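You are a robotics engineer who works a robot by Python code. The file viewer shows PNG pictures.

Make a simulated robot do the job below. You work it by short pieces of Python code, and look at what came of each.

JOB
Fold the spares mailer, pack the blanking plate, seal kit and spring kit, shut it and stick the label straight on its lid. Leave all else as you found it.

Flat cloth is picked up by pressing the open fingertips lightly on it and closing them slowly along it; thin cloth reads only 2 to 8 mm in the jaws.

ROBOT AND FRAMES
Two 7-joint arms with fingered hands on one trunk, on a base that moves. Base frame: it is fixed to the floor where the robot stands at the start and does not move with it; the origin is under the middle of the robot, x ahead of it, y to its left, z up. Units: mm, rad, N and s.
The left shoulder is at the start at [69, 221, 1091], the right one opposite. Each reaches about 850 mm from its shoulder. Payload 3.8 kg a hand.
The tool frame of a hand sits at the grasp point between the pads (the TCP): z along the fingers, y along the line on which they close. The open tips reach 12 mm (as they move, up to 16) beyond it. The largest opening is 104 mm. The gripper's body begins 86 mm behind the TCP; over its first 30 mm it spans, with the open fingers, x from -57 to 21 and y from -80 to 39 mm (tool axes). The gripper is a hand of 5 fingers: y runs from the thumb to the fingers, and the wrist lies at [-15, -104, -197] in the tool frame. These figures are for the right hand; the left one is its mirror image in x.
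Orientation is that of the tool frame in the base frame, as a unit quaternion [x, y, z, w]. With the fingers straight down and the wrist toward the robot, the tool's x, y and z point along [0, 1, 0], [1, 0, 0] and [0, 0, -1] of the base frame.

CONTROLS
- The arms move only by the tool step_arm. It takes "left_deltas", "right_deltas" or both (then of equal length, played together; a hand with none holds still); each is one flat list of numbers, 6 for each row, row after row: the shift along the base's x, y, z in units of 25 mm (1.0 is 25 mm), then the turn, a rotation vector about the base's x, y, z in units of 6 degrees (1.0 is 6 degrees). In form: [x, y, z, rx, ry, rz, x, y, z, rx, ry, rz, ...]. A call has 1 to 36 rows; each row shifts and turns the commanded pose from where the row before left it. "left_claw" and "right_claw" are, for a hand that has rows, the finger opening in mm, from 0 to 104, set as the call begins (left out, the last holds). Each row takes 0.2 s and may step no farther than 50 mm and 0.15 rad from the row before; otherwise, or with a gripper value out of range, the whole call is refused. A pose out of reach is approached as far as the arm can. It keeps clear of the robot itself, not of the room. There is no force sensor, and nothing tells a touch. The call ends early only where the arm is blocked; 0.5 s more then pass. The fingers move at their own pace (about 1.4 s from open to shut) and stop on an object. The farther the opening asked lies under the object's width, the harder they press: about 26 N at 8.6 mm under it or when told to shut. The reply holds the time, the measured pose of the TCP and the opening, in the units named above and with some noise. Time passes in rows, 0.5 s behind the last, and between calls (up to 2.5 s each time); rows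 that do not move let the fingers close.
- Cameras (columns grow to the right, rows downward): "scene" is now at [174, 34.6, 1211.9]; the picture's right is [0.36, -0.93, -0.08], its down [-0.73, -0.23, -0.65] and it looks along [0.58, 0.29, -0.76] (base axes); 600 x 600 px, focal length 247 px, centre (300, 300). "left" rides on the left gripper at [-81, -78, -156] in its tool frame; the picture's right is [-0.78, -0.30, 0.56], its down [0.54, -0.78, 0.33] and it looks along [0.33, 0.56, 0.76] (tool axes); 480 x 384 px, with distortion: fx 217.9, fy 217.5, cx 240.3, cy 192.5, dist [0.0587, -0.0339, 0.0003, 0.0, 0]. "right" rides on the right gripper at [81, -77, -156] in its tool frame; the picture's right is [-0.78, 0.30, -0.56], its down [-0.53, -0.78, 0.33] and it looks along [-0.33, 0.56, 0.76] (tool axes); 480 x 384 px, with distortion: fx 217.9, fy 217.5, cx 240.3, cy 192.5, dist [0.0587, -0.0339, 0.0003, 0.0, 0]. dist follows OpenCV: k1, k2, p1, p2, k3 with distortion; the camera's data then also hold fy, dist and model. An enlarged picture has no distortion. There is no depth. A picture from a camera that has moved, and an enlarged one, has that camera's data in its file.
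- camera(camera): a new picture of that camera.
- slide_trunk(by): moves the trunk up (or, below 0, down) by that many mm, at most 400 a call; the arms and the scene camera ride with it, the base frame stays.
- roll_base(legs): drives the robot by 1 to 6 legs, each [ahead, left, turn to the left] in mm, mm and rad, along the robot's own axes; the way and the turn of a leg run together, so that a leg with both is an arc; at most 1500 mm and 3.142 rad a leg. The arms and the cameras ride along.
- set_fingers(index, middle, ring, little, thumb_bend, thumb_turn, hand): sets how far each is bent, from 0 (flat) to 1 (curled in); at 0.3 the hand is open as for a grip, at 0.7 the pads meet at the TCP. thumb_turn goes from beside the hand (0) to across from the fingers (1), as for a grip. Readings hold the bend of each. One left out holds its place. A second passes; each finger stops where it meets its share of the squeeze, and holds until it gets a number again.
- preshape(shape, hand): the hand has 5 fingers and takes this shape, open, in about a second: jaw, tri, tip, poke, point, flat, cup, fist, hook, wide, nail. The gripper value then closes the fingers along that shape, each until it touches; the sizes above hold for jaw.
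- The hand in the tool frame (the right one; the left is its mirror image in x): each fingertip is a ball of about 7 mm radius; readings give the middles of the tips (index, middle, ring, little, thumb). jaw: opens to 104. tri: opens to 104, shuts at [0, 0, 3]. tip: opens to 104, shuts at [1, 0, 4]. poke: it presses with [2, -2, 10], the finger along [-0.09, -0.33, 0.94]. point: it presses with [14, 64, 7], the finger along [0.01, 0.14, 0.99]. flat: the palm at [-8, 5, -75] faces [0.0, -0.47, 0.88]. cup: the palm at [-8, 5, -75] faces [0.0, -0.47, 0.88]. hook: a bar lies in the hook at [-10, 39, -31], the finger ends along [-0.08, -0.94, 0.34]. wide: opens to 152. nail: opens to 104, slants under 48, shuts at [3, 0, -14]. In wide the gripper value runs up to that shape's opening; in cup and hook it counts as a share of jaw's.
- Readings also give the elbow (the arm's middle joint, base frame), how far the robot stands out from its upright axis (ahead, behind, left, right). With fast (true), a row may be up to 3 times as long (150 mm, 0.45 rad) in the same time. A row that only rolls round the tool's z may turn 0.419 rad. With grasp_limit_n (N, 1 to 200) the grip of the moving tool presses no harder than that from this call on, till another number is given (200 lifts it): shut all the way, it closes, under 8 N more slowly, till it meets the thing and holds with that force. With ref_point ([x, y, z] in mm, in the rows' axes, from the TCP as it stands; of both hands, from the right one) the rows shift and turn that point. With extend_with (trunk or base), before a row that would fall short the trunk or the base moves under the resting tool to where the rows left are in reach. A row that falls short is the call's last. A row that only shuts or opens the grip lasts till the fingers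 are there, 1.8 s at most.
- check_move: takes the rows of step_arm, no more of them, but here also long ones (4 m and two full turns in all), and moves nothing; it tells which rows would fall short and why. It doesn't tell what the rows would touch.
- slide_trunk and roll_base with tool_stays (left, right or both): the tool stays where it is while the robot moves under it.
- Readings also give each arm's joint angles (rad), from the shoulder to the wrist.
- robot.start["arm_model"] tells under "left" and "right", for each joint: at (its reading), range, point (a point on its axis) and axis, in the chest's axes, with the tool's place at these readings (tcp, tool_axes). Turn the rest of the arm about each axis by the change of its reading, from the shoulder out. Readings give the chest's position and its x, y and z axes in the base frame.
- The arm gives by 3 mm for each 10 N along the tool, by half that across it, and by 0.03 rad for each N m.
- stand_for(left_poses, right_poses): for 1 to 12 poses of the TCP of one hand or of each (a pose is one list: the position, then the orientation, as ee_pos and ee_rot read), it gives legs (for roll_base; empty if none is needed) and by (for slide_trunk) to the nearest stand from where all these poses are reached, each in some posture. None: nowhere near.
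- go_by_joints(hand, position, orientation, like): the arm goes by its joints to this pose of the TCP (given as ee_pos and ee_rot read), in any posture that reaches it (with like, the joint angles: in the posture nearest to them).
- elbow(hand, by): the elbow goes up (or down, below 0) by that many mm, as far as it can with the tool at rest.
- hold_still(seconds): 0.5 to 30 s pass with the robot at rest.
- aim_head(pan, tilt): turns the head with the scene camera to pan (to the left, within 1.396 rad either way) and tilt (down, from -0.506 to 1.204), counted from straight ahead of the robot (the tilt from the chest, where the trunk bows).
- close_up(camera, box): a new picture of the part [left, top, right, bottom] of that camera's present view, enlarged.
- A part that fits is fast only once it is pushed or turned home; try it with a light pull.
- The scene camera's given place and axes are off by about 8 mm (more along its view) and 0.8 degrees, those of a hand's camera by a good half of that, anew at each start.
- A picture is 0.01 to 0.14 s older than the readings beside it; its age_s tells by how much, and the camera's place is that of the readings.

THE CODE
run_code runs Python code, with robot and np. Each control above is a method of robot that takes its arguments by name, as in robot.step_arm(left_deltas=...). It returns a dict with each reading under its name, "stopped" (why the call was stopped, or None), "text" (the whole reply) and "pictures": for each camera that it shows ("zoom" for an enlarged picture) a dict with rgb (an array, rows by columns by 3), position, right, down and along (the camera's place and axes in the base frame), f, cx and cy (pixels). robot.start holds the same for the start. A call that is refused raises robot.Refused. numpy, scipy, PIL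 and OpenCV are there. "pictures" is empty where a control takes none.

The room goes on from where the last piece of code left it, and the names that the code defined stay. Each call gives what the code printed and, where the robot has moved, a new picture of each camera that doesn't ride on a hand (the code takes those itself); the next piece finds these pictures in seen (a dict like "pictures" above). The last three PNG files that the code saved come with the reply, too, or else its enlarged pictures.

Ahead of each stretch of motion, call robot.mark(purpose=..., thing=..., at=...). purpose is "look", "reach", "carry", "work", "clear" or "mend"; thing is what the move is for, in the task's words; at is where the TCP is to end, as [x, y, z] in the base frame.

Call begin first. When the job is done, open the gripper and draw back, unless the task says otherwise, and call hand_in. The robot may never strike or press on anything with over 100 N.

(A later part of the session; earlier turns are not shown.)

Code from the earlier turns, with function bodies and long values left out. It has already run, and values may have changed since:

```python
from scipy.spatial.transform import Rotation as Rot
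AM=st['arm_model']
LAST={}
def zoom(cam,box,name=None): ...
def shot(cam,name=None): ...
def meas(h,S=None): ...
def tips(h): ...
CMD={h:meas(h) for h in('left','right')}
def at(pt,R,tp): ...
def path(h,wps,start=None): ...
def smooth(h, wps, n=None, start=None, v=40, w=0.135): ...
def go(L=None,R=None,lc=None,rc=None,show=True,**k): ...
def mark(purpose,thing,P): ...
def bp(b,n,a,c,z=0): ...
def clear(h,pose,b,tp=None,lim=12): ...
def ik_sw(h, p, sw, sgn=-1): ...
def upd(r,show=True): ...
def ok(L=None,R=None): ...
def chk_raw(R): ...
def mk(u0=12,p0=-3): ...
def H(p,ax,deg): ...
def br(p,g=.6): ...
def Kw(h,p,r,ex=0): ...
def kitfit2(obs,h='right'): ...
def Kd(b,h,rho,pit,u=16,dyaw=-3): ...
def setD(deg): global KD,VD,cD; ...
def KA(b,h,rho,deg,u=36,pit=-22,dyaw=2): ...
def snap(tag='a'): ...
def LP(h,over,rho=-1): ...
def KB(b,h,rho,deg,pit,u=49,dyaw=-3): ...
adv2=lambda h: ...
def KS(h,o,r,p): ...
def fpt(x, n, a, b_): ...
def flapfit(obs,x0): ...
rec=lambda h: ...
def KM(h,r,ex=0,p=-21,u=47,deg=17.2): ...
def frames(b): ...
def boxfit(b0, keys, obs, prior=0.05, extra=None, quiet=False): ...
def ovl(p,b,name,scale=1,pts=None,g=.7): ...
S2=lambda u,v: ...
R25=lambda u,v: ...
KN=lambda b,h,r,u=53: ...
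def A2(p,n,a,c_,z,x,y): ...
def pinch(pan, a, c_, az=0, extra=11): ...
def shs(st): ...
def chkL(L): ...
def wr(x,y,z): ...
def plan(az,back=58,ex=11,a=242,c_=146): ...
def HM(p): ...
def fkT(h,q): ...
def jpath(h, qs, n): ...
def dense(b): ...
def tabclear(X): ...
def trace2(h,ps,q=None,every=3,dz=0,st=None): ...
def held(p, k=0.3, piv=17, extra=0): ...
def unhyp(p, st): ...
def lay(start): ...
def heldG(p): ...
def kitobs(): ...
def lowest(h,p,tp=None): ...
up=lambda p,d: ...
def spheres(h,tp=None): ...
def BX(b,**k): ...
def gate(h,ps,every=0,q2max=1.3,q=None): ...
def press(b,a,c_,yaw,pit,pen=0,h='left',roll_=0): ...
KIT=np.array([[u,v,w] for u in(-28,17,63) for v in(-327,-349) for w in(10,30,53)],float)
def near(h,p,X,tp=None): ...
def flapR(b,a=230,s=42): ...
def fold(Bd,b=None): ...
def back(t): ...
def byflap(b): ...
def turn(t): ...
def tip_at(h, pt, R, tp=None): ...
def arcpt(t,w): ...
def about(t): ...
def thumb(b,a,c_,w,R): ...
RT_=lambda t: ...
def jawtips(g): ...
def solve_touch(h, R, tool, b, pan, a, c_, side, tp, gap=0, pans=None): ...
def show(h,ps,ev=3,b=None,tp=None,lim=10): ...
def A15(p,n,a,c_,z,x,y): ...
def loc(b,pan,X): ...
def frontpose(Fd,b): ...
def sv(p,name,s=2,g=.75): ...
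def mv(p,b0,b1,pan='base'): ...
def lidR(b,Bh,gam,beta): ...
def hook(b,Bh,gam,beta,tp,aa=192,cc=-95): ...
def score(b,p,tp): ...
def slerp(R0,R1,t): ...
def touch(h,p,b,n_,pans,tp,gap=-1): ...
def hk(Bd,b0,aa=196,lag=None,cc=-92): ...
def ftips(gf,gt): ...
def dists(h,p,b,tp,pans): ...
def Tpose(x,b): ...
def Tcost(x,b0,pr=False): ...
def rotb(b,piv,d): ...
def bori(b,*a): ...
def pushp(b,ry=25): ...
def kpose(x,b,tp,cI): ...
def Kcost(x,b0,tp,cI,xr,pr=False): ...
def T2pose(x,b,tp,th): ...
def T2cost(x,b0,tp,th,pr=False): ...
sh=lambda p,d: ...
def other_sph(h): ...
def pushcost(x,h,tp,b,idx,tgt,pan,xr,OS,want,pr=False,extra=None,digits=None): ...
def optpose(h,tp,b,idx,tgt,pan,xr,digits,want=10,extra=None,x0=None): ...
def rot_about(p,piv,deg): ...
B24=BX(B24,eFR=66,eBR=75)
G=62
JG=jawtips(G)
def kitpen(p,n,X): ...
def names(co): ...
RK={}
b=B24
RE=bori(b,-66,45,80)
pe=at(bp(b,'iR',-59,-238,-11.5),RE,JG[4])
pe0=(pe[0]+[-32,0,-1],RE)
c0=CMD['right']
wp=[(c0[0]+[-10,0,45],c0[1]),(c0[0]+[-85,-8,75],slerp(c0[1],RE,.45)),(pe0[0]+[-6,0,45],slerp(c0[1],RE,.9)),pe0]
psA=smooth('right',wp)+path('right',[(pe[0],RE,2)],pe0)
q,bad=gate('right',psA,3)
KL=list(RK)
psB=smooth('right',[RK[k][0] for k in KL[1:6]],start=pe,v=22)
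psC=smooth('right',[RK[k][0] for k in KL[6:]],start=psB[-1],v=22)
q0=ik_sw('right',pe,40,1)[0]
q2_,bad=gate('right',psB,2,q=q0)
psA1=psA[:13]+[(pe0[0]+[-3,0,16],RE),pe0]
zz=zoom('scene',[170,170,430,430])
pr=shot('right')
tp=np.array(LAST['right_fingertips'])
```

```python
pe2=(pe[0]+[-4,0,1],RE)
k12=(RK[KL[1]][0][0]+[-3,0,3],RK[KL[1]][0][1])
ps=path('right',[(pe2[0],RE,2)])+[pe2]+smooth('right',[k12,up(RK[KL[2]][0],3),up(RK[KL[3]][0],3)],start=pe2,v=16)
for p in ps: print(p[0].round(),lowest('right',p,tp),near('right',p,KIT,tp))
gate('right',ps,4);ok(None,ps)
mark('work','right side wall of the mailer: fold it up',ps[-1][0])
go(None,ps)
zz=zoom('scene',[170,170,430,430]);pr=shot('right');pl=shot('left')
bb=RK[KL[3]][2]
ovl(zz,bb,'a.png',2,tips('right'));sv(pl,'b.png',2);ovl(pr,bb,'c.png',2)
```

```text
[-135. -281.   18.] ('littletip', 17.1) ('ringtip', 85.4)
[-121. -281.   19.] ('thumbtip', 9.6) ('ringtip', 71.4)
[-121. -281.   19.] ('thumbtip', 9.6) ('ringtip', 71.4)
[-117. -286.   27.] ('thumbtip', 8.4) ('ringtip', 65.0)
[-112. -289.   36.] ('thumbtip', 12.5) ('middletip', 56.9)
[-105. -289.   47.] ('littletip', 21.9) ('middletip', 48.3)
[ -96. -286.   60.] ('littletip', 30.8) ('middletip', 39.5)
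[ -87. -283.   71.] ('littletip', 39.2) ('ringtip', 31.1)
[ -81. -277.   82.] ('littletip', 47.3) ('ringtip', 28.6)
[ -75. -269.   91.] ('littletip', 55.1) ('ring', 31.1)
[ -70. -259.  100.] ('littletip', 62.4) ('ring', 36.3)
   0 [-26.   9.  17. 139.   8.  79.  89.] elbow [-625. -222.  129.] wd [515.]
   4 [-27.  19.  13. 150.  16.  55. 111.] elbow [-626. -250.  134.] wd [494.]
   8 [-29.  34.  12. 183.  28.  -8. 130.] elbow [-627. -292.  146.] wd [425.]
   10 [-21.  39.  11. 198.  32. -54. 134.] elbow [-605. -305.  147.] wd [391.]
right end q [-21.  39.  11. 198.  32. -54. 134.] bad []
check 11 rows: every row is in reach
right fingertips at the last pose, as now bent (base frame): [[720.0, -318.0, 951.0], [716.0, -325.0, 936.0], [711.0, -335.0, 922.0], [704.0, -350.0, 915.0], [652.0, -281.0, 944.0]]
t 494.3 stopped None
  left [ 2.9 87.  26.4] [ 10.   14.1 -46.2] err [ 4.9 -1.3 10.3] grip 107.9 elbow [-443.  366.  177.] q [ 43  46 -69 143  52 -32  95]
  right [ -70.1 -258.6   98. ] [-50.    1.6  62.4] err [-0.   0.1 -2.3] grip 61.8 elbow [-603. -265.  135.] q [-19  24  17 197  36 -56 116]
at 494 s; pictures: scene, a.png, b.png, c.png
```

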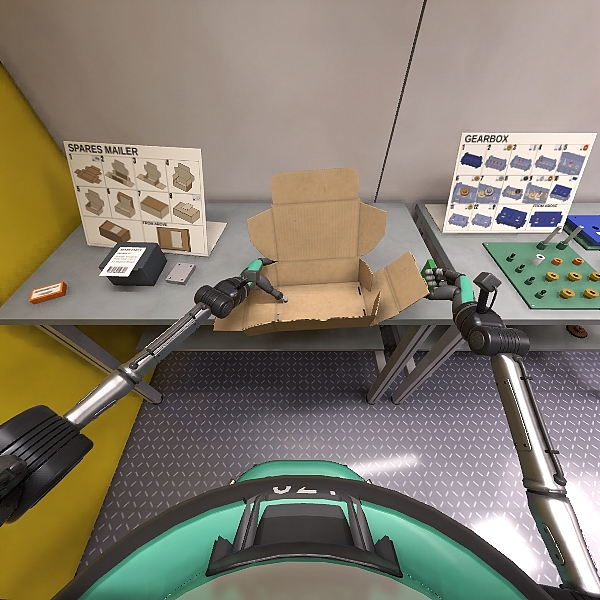

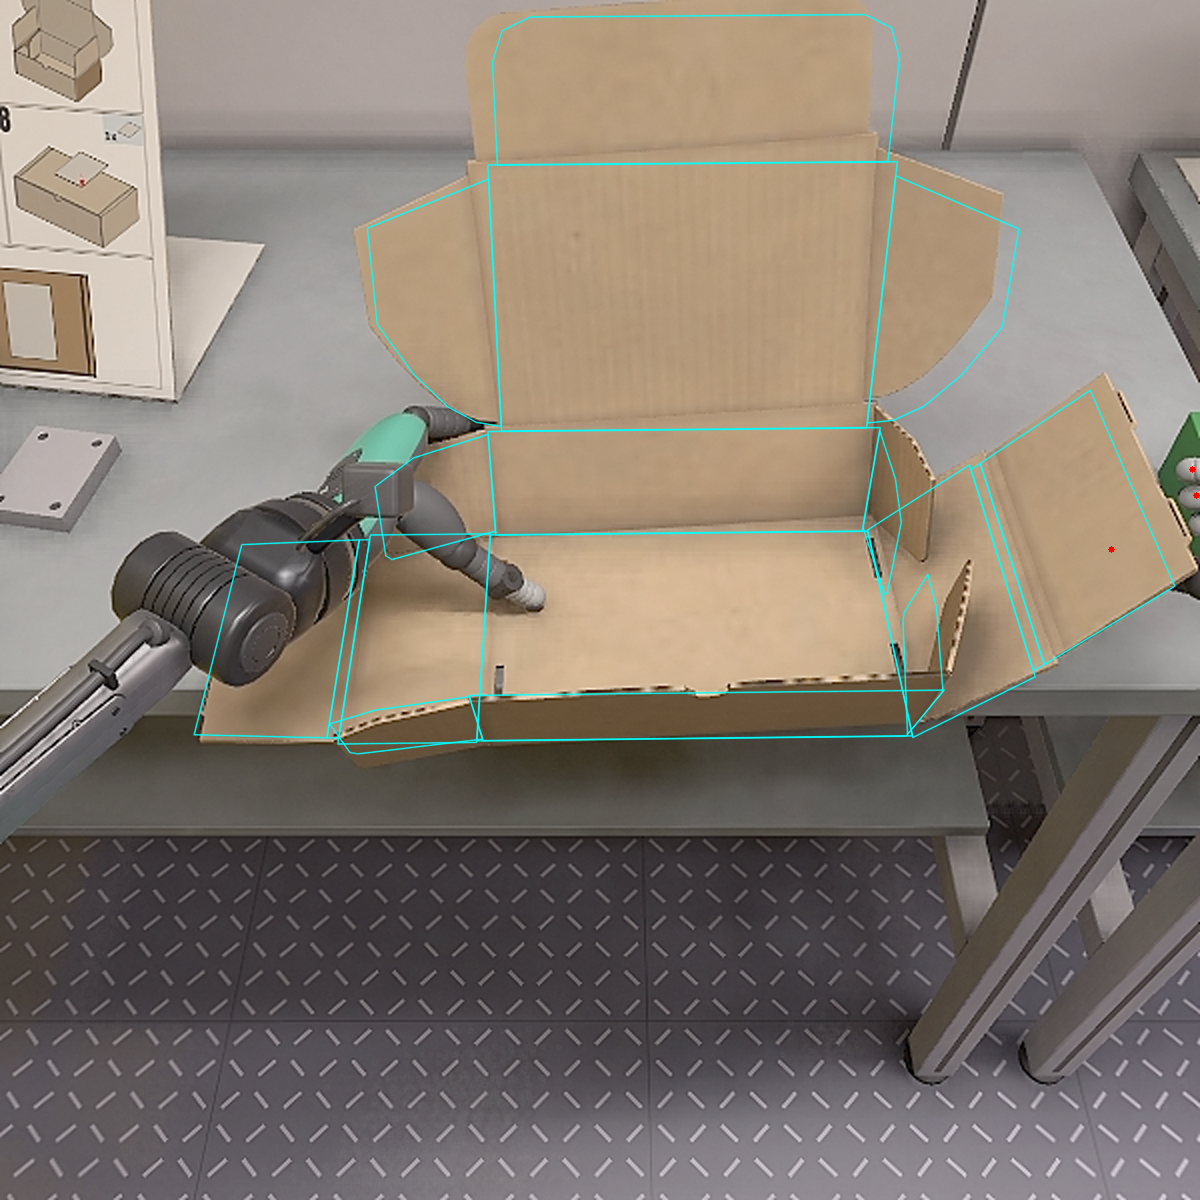

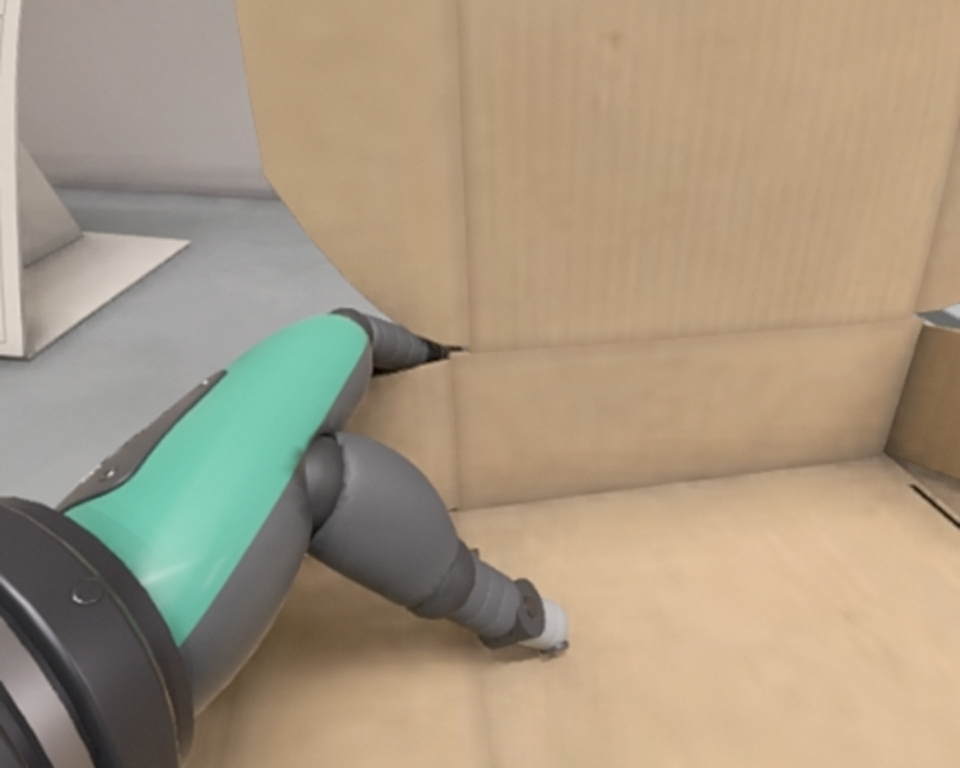

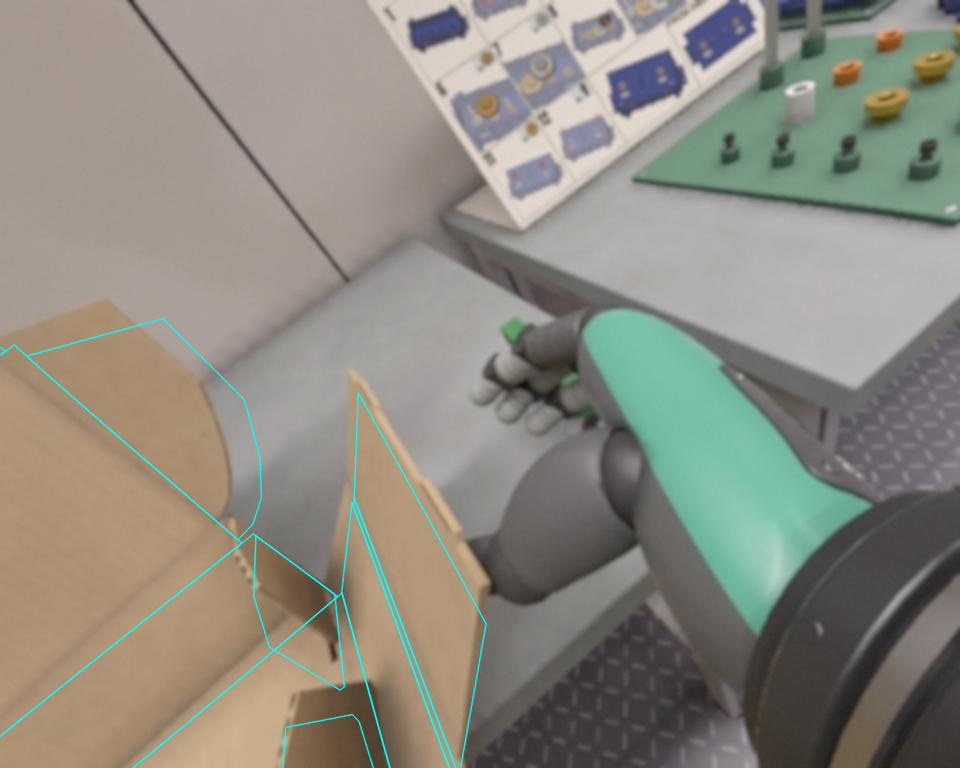

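```python
o=[]
A2(zz,'lid',299,107.5,0,467,161);A2(zz,'lid',299,-107.5,0,877,132)
A2(zz,'dR',268,-173.5,0,1003,193);A2(zz,'dL',268,173.5,0,354,230)
A2(zz,'base',40,-112,1.3,876,557);A2(zz,'base',-40,-112,1.3,897,660)
A2(zz,'B',151,-115.5,0,877,403);A2(zz,'base',75,-114,1.3,870,514)
A2(zz,'F',-151,-115.5,0,948,679);A2(zz,'F',-151,115.5,0,474,700);A2(zz,'oR',-77,-194.5,0,1050,667);A2(zz,'oR',77,-194.5,0,972,463);A2(zz,'iR',-70,-273,0,1198,570);A2(zz,'iR',70,-273,0,1105,373)
A2(zz,'eBR',133,-186.5,0,936,480);A2(zz,'eFR',-133,-186.5,0,970,561)
A2(pl,'base',75,-114,1.3,885,452);A2(pl,'B',151,115.5,0,452,358);A2(pl,'dL',216,173.5,0,265,178)
A2(pr,'iR',70,-273,0,352,372);A2(pr,'iR',-70,-273,0,488,590);A2(pr,'B',151,-115.5,0,232,520)
def edge_on_table(b): return [3*(bp(b,'base',0,119)[2]-1.35),5*(b['sR']-b['iR'])]
B25=boxfit(BX(bb,eFR=70,eBR=75),['u','v','w','roll','yaw','F','B','lid','dL','dR','oR','sR','iR','eBR','eFR'],o,extra=edge_on_table)
print(loc(B25,'iR',tips('right')).round(1),loc(B25,'base',tips('left')).round(1),LAST['left_bend'])
ovl(zz,B25,'a.png',2);ovl(pr,B25,'c.png',2)
```

```text
{'u': -72.9, 'v': -19.5, 'w': 8.9, 'roll': -3.7, 'yaw': 1.4, 'F': 74.0, 'B': 72.0, 'lid': -4.0, 'dL': -0.7, 'dR': 18.5, 'oR': 44.2, 'sR': 0.2, 'iR': 0.2, 'eBR': 74.5, 'eFR': 69.6}
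res [0.9 0.9 0.2 0.7 0.9 3.3 0.2 1.2 2.2 3.3 4.1 9.3 0.2 0.8 0.7 0.2 1.8 2.8 1.9 0.6 0.6 0.5]
[[  25.4 -279.5  -51.5]
 [  19.1 -273.3  -64.7]
 [  10.6 -268.4  -80.6]
 [  -1.6 -270.8  -92.8]
 [ -24.6 -236.5  -14.3]] [[136.4 104.7  41.1]
 [110.1 112.8  22.1]
 [114.6 129.7  11.9]
 [ 78.4 141.3  11.1]
 [ 17.6  91.6  11.2]] [0.29, 0.52, 0.48, 0.74, 0.35, 0.96]
at 494 s; pictures: a.png, c.png
```

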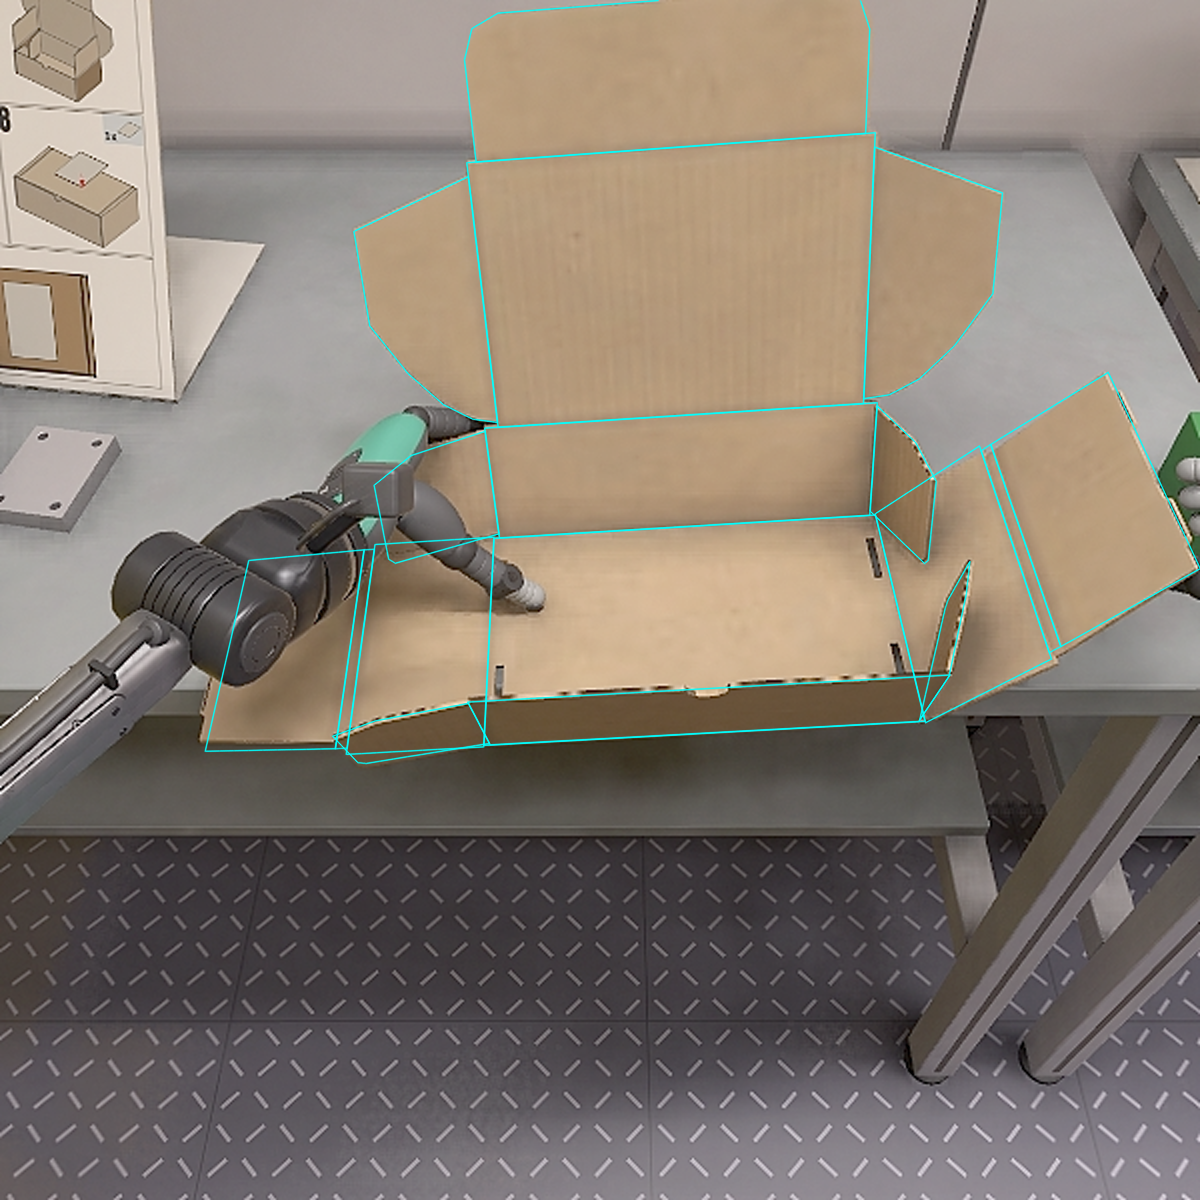

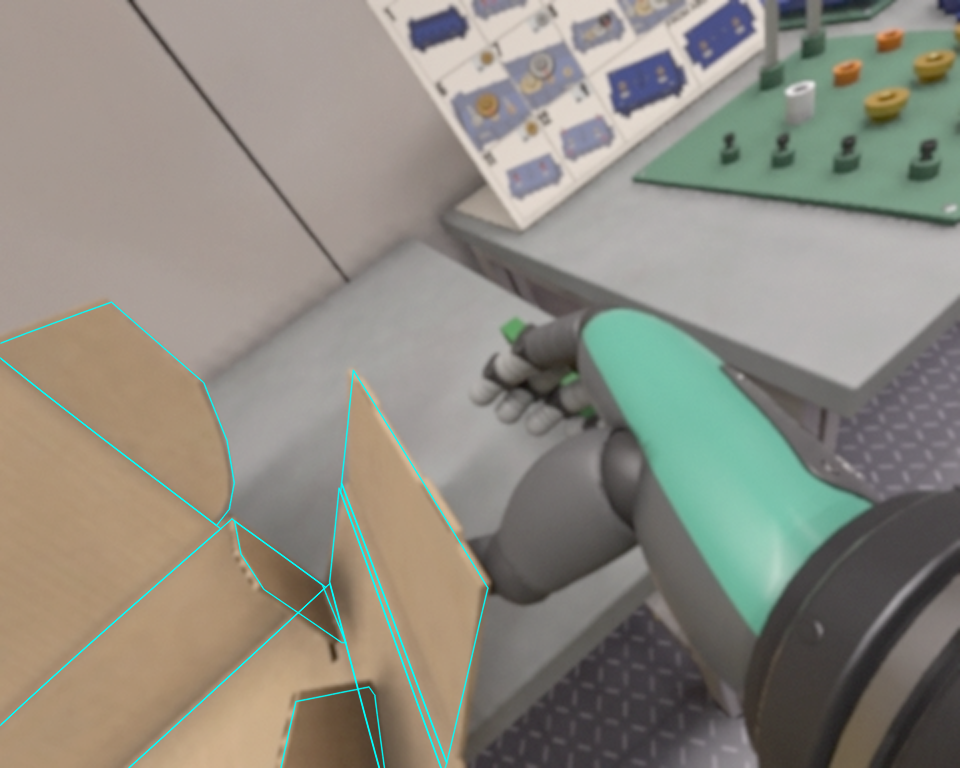

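```python
LT=tips('left')[4].copy()
def rot3(p,piv,rv):
    M=Rot.from_rotvec(np.radians(rv)).as_matrix();return (M@(p[0]-piv)+piv,M@p[1])
Bf=BX(B25,w=1.35,roll=0,v=B25['v']-.3)
for rv in [(0,0,0),(0,-3,7),(0,-2,8),(1,-3,8),(0,-4,9)]:
    p=rot3(meas('left'),LT,rv)
    for Bv,e in((72,20),(84,25)):
        print(rv,Bv,clear('left',p,BX(Bf,B=Bv,eBL=e,lid=-3),lim=9))
    print('    ',loc(Bf,'base',np.array(LAST['left_fingertips'])@p[1].T+p[0]).round().astype(int).tolist())
```

```text
(0, 0, 0) 72 {'base': ('thumbtip', 4.2), 'dL': ('index', -2.4), 'eBL': ('palm', -5.1), 'oL': ('littletip', 1.2), 'table': ('littletip', 3.7)}
(0, 0, 0) 84 {'base': ('thumbtip', 4.2), 'dL': ('index', 1.2), 'eBL': ('palm', -0.8), 'oL': ('littletip', 1.2), 'table': ('littletip', 3.7)}
     [[136, 107, 42], [110, 114, 22], [115, 131, 11], [78, 142, 10], [18, 92, 13]]
(0, -3, 7) 72 {'base': ('thumbtip', 4.2), 'dL': ('index', 3.1), 'eBL': ('littletip', -4.3), 'oL': ('littletip', 4.1), 'table': ('littletip', 6.6)}
(0, -3, 7) 84 {'base': ('thumbtip', 4.2), 'dL': ('index', 5.0), 'eBL': ('littletip', 0.8), 'oL': ('littletip', 4.1), 'table': ('littletip', 6.6)}
     [[132, 122, 48], [106, 125, 27], [109, 142, 16], [72, 149, 13], [18, 92, 13]]
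(0, -2, 8) 72 {'base': ('thumbtip', 4.2), 'dL': ('index', 5.5), 'eBL': ('littletip', -4.6), 'oL': ('littletip', 3.1), 'table': ('littletip', 5.6)}
(0, -2, 8) 84 {'base': ('thumbtip', 4.2), 'dL': ('index', 6.8), 'eBL': ('littletip', 0.4), 'oL': ('littletip', 3.1), 'table': ('littletip', 5.6)}
     [[132, 124, 46], [106, 127, 26], [108, 144, 14], [71, 150, 12], [18, 92, 13]]
(1, -3, 8) 72 {'base': ('thumbtip', 4.2), 'dL': ('index', 2.7), 'eBL': ('littletip', -5.1), 'oL': ('littletip', 5.0), 'table': ('thumbtip', 6.8)}
(1, -3, 8) 84 {'base': ('thumbtip', 4.2), 'dL': ('index', 4.3), 'eBL': ('littletip', 0.2), 'oL': ('littletip', 5.0), 'table': ('thumbtip', 6.8)}
     [[132, 123, 48], [105, 127, 28], [108, 144, 17], [71, 150, 13], [18, 92, 13]]
(0, -4, 9) 72 {'base': ('thumbtip', 4.2), 'dL': ('index', 4.5), 'eBL': ('littletip', -5.7), 'oL': ('littletip', 5.0), 'table': ('thumbtip', 6.8)}
(0, -4, 9) 84 {'base': ('thumbtip', 4.2), 'dL': ('index', 6.7), 'eBL': ('littletip', -0.3), 'oL': ('littletip', 5.0), 'table': ('thumbtip', 6.8)}
     [[130, 126, 50], [105, 128, 29], [107, 145, 18], [70, 151, 13], [18, 92, 13]]
at 494 s; pictures: none, as the robot has not moved
```

```python
kk=[up(mv(RK[k][0],B24,Bf),3) for k in KL]
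ps=smooth('right',[kk[4],kk[5]],v=16)
pL=up(rot3(CMD['left'],LT,(0,-3,6)),-2)
ls=path('left',[(pL[0],pL[1],len(ps))])
gate('right',ps,3);gate('left',ls,0);ok(ls,ps)
mark('work','right side wall of the mailer: fold it up',ps[-1][0])
go(ls,ps)
zz=zoom('scene',[170,170,430,430]);pr=shot('right');pl=shot('left')
bb=BX(Bf,oR=86,sR=5,iR=5,eFR=88,eBR=88,B=80)
ovl(zz,bb,'a.png',2,tips('right'));sv(pl,'b.png',2);ovl(pr,bb,'c.png',2);print(LAST['left_bend'])
```

```text
0 [-13.  18.  17. 204.  25. -82. 120.] elbow [-586. -248.  129.] wd [376.]
   3 [   9.    6.    3.  209.  -13. -138.  137.] elbow [-523. -208.  127.] wd [364.]
   5 [  17.   -1.  -11.  207.  -37. -156.  148.] elbow [-501. -183.  131.] wd [369.]
right end q [  17.   -1.  -11.  207.  -37. -156.  148.] bad []
left end q [ 27.  33. -50. 147.  27. -31.  97.] bad []
check 6 rows: every row is in reach
left fingertips at the last pose, as now bent (base frame): [[683.0, 77.0, 892.0], [657.0, 73.0, 869.0], [654.0, 90.0, 859.0], [616.0, 84.0, 855.0], [585.0, 12.0, 855.0]]
right fingertips at the last pose, as now bent (base frame): [[682.0, -258.0, 971.0], [670.0, -265.0, 961.0], [657.0, -275.0, 955.0], [643.0, -287.0, 956.0], [631.0, -202.0, 980.0]]
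t 496.1 stopped None
  left [ 1.1 93.5 28.4] [ 15.5  16.8 -46.6] err [ 5.1 -0.5 11.4] grip 111.1 elbow [-474.  334.  150.] q [ 29  33 -51 148  28 -34  98]
  right [ -75.3 -181.7  127.2] [-71.6  -8.9  35.2] err [ 0.8  0.1 -3.8] grip 62.0 elbow [-492. -245.  139.] q [  20   21  -25  206  -26 -161  170]
[0.27, 0.52, 0.48, 0.76, 0.35, 0.96]
at 496 s; pictures: scene, a.png, b.png, c.png
```

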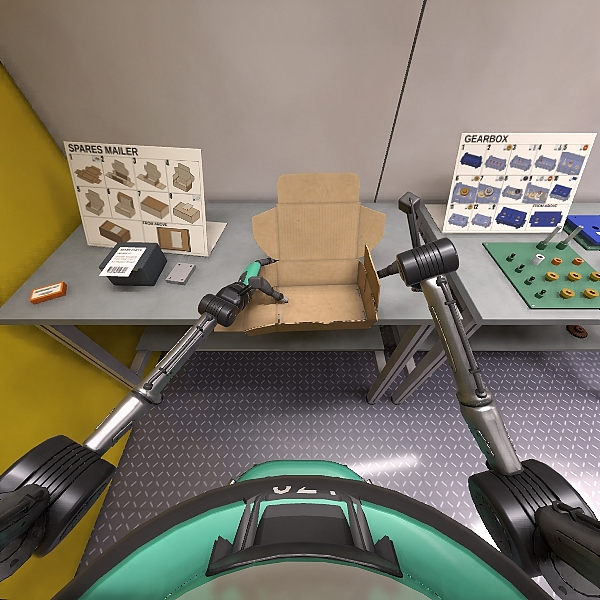

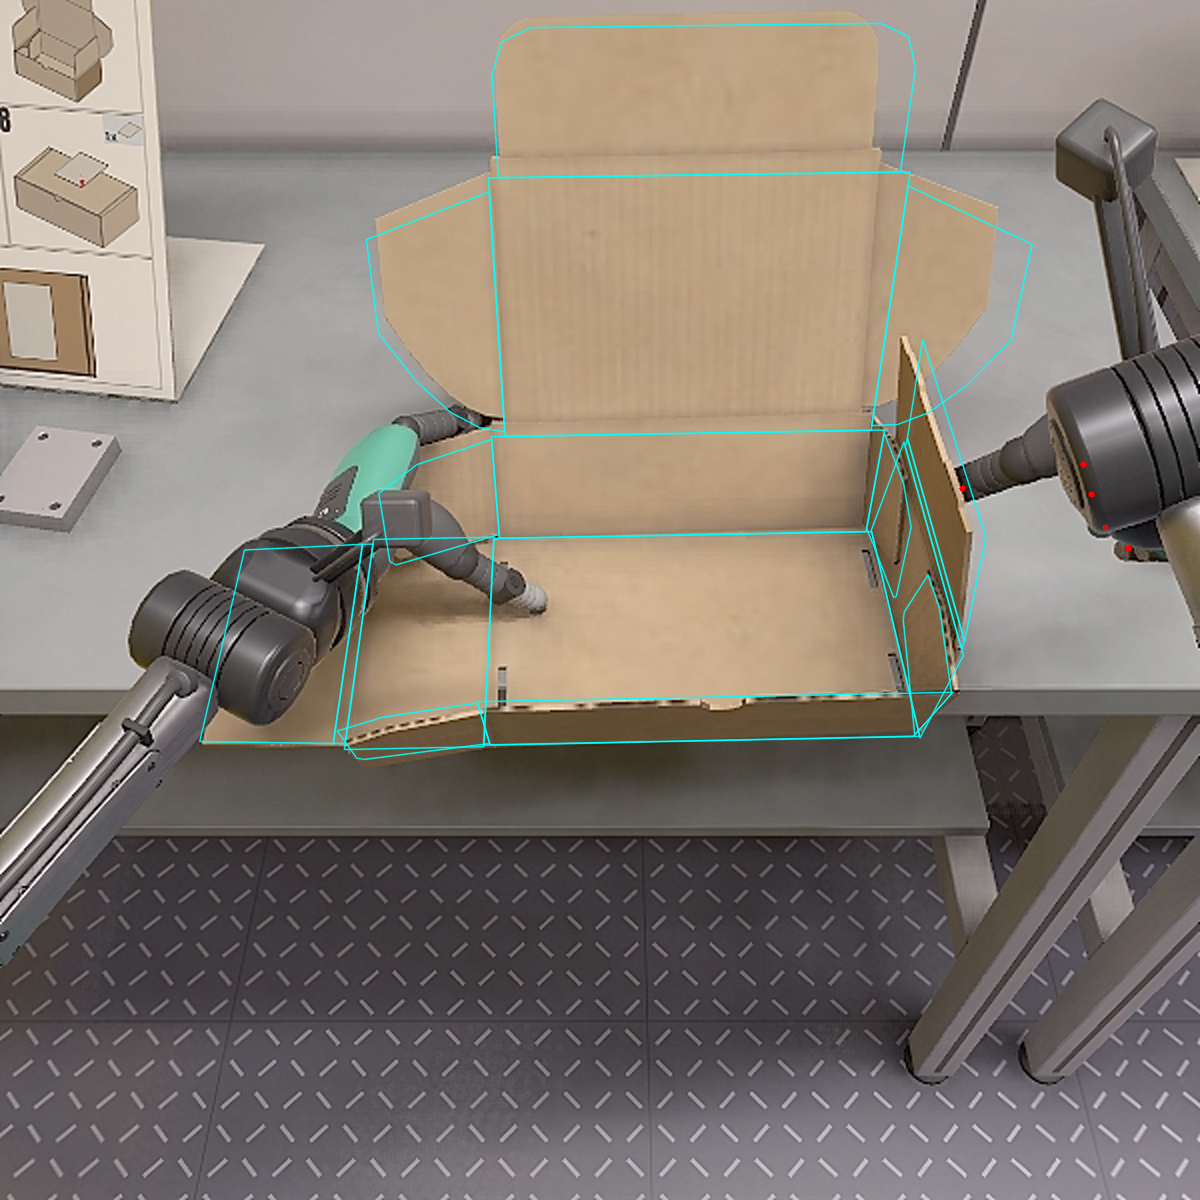

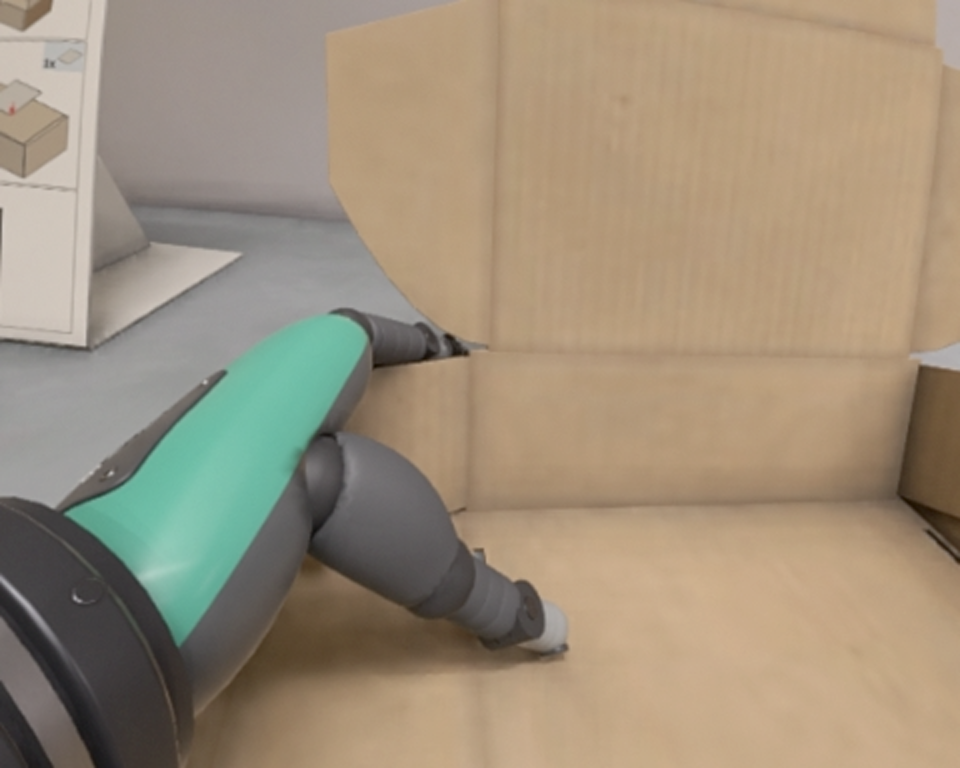

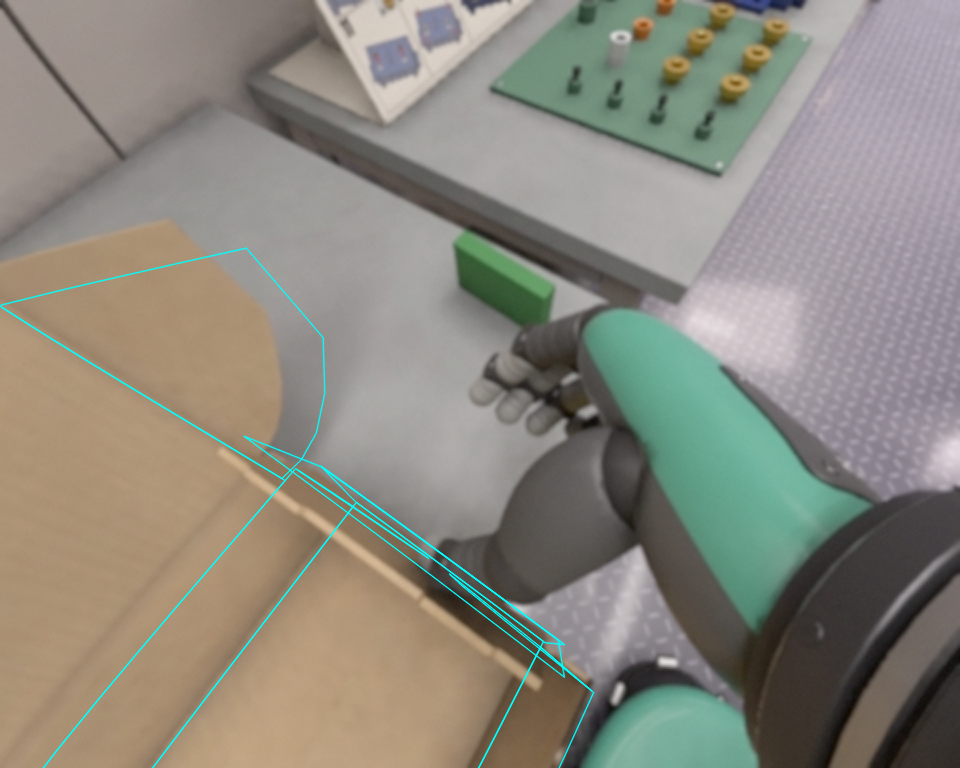

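```python
o=[]
A2(zz,'lid',299,107.5,0,491,157);A2(zz,'lid',299,-107.5,0,881,148)
A2(zz,'dR',268,-173.5,0,999,208);A2(zz,'dL',268,173.5,0,377,219)
A2(zz,'base',40,-112,1.3,869,569);A2(zz,'base',-40,-112,1.3,896,674);A2(zz,'base',-40,112,1.3,502,685)
A2(zz,'B',151,-115.5,0,878,418);A2(zz,'base',75,-114,1.3,866,530);A2(zz,'F',-151,0,0,722,703)
A2(zz,'F',-151,-115.5,0,957,694);A2(zz,'F',-151,115.5,0,482,712);A2(zz,'iR',-70,-273,0,969,532);A2(zz,'iR',70,-273,0,905,337)
A2(pl,'base',75,-114,1.3,897,495);A2(pl,'B',151,115.5,0,470,352);A2(pl,'dL',216,173.5,0,331,182);A2(pl,'dL',268,173.5,0,328,35)
A2(pr,'iR',70,-273,0,221,452);A2(pr,'iR',-70,-273,0,539,686);A2(pr,'dR',268,-173.5,0,170,220)
B26=boxfit(bb,['u','v','yaw','F','B','lid','dL','dR','oR','sR','iR'],o,extra=lambda b:[5*(b['sR']-b['iR'])])
print(loc(B26,'iR',tips('right')).round(1),loc(B26,'base',tips('left')).round(1),loc(B26,'B',tips('left')).round(1),LAST['left_bend'])
print(loc(B26,'base',meas('left')[0]+meas('left')[1][:,1]*10)-loc(B26,'base',meas('left')[0]))
z1=zoom('scene',[345,235,405,335]);ovl(zz,B26,'a.png',2);sv(z1,'b.png',2)
```

```text
{'u': -69.9, 'v': -20.7, 'yaw': 2.4, 'F': 69.8, 'B': 69.3, 'lid': -9.2, 'dL': 2.3, 'dR': 21.7, 'oR': 87.6, 'sR': 6.6, 'iR': 6.6}
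res [0.6 0.9 0.5 1.  0.7 0.3 1.2 2.1 2.6 0.4 0.6 0.6 0.4 0.5 1.6 2.1 0.7 0.5 1.4 0.3 0.6]
[[   5.  -223.9  -78.4]
 [  -8.5 -215.5  -79.6]
 [ -25.1 -207.5  -82.7]
 [ -41.5 -208.1  -88.6]
 [ -20.3 -248.3  -10.3]] [[134.6 119.2  49.7]
 [106.5 123.1  25.9]
 [110.3 139.7  15. ]
 [ 65.7 147.3  14.8]
 [ 16.5  94.2  12. ]] [[143.2 119.2 -37.1]
 [111.  123.1 -19.3]
 [102.1 139.7 -26.8]
 [ 86.2 147.3  14.9]
 [ 66.1  94.2  59.9]] [0.27, 0.52, 0.48, 0.76, 0.35, 0.96]
[[9.3 2.2 2.9]]
at 496 s; pictures: a.png, b.png
```

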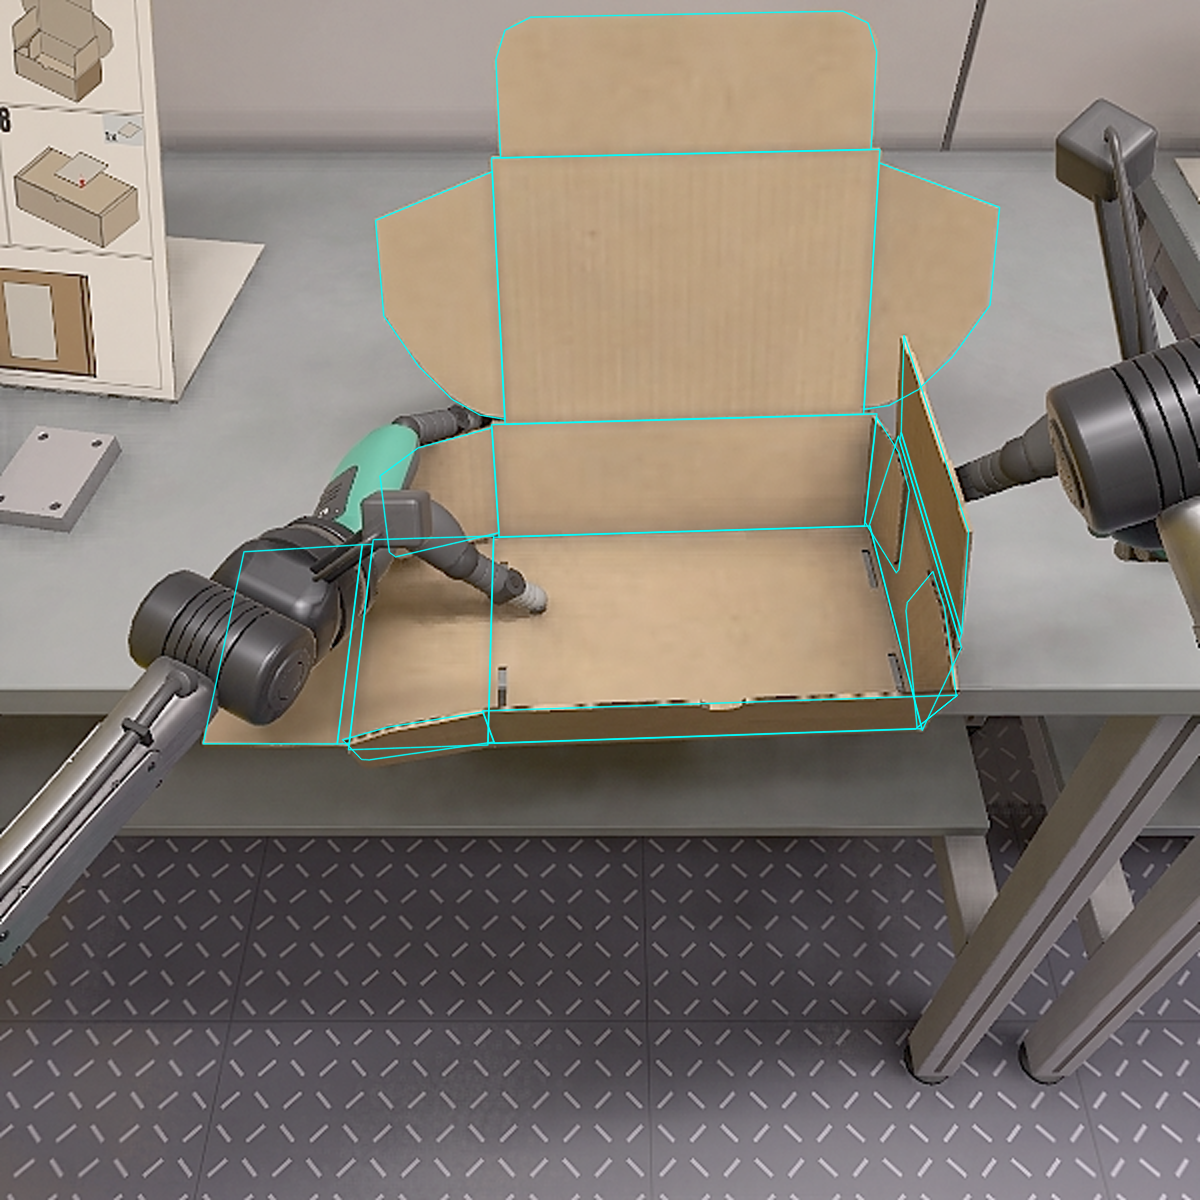

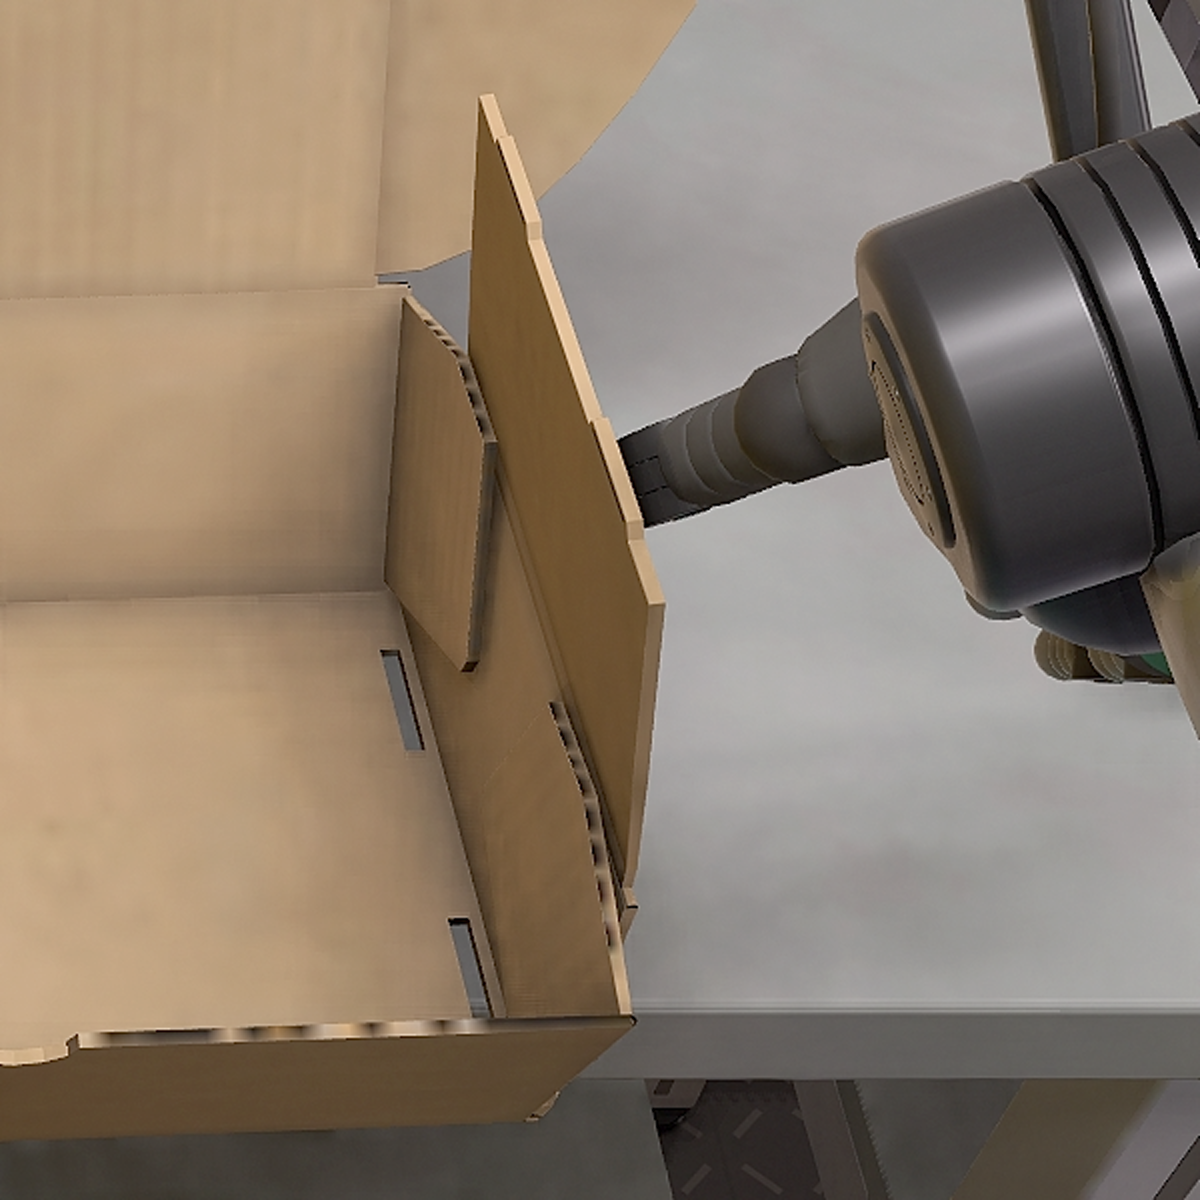

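```python
mark('work','back wall of the mailer: press it upright',CMD['left'][0])
r=robot.set_fingers(hand='left',index=0.68,middle=0.70);upd(r)
print(LAST['left_bend'],loc(B26,'base',tips('left')).round(1))
zz=zoom('scene',[170,170,430,430]);pl=shot('left');pr=shot('right')
ovl(zz,B26,'a.png',2,tips('left'));sv(pl,'b.png',2)
```

```text
t 497.7 stopped None
  left [-0.4 93.  26.4] [ 15.8  16.6 -47. ] err [ 3.7 -1.   9.4] grip 69.0 elbow [-472.  335.  150.] q [ 29  33 -51 148  28 -34  98]
  right [ -75.1 -181.3  126.7] [-71.6  -8.9  35.2] err [ 1.1  0.4 -4.3] grip 63.1 elbow [-492. -245.  139.] q [  20   21  -25  206  -26 -161  170]
[0.58, 0.68, 0.48, 0.8, 0.38, 0.97] [[ 95.3 106.3  31.2]
 [ 85.2 116.7  15.8]
 [108.7 139.2  12.7]
 [ 53.6 148.7  13.5]
 [ 14.9  93.5  12.2]]
at 498 s; pictures: scene, a.png, b.png
```

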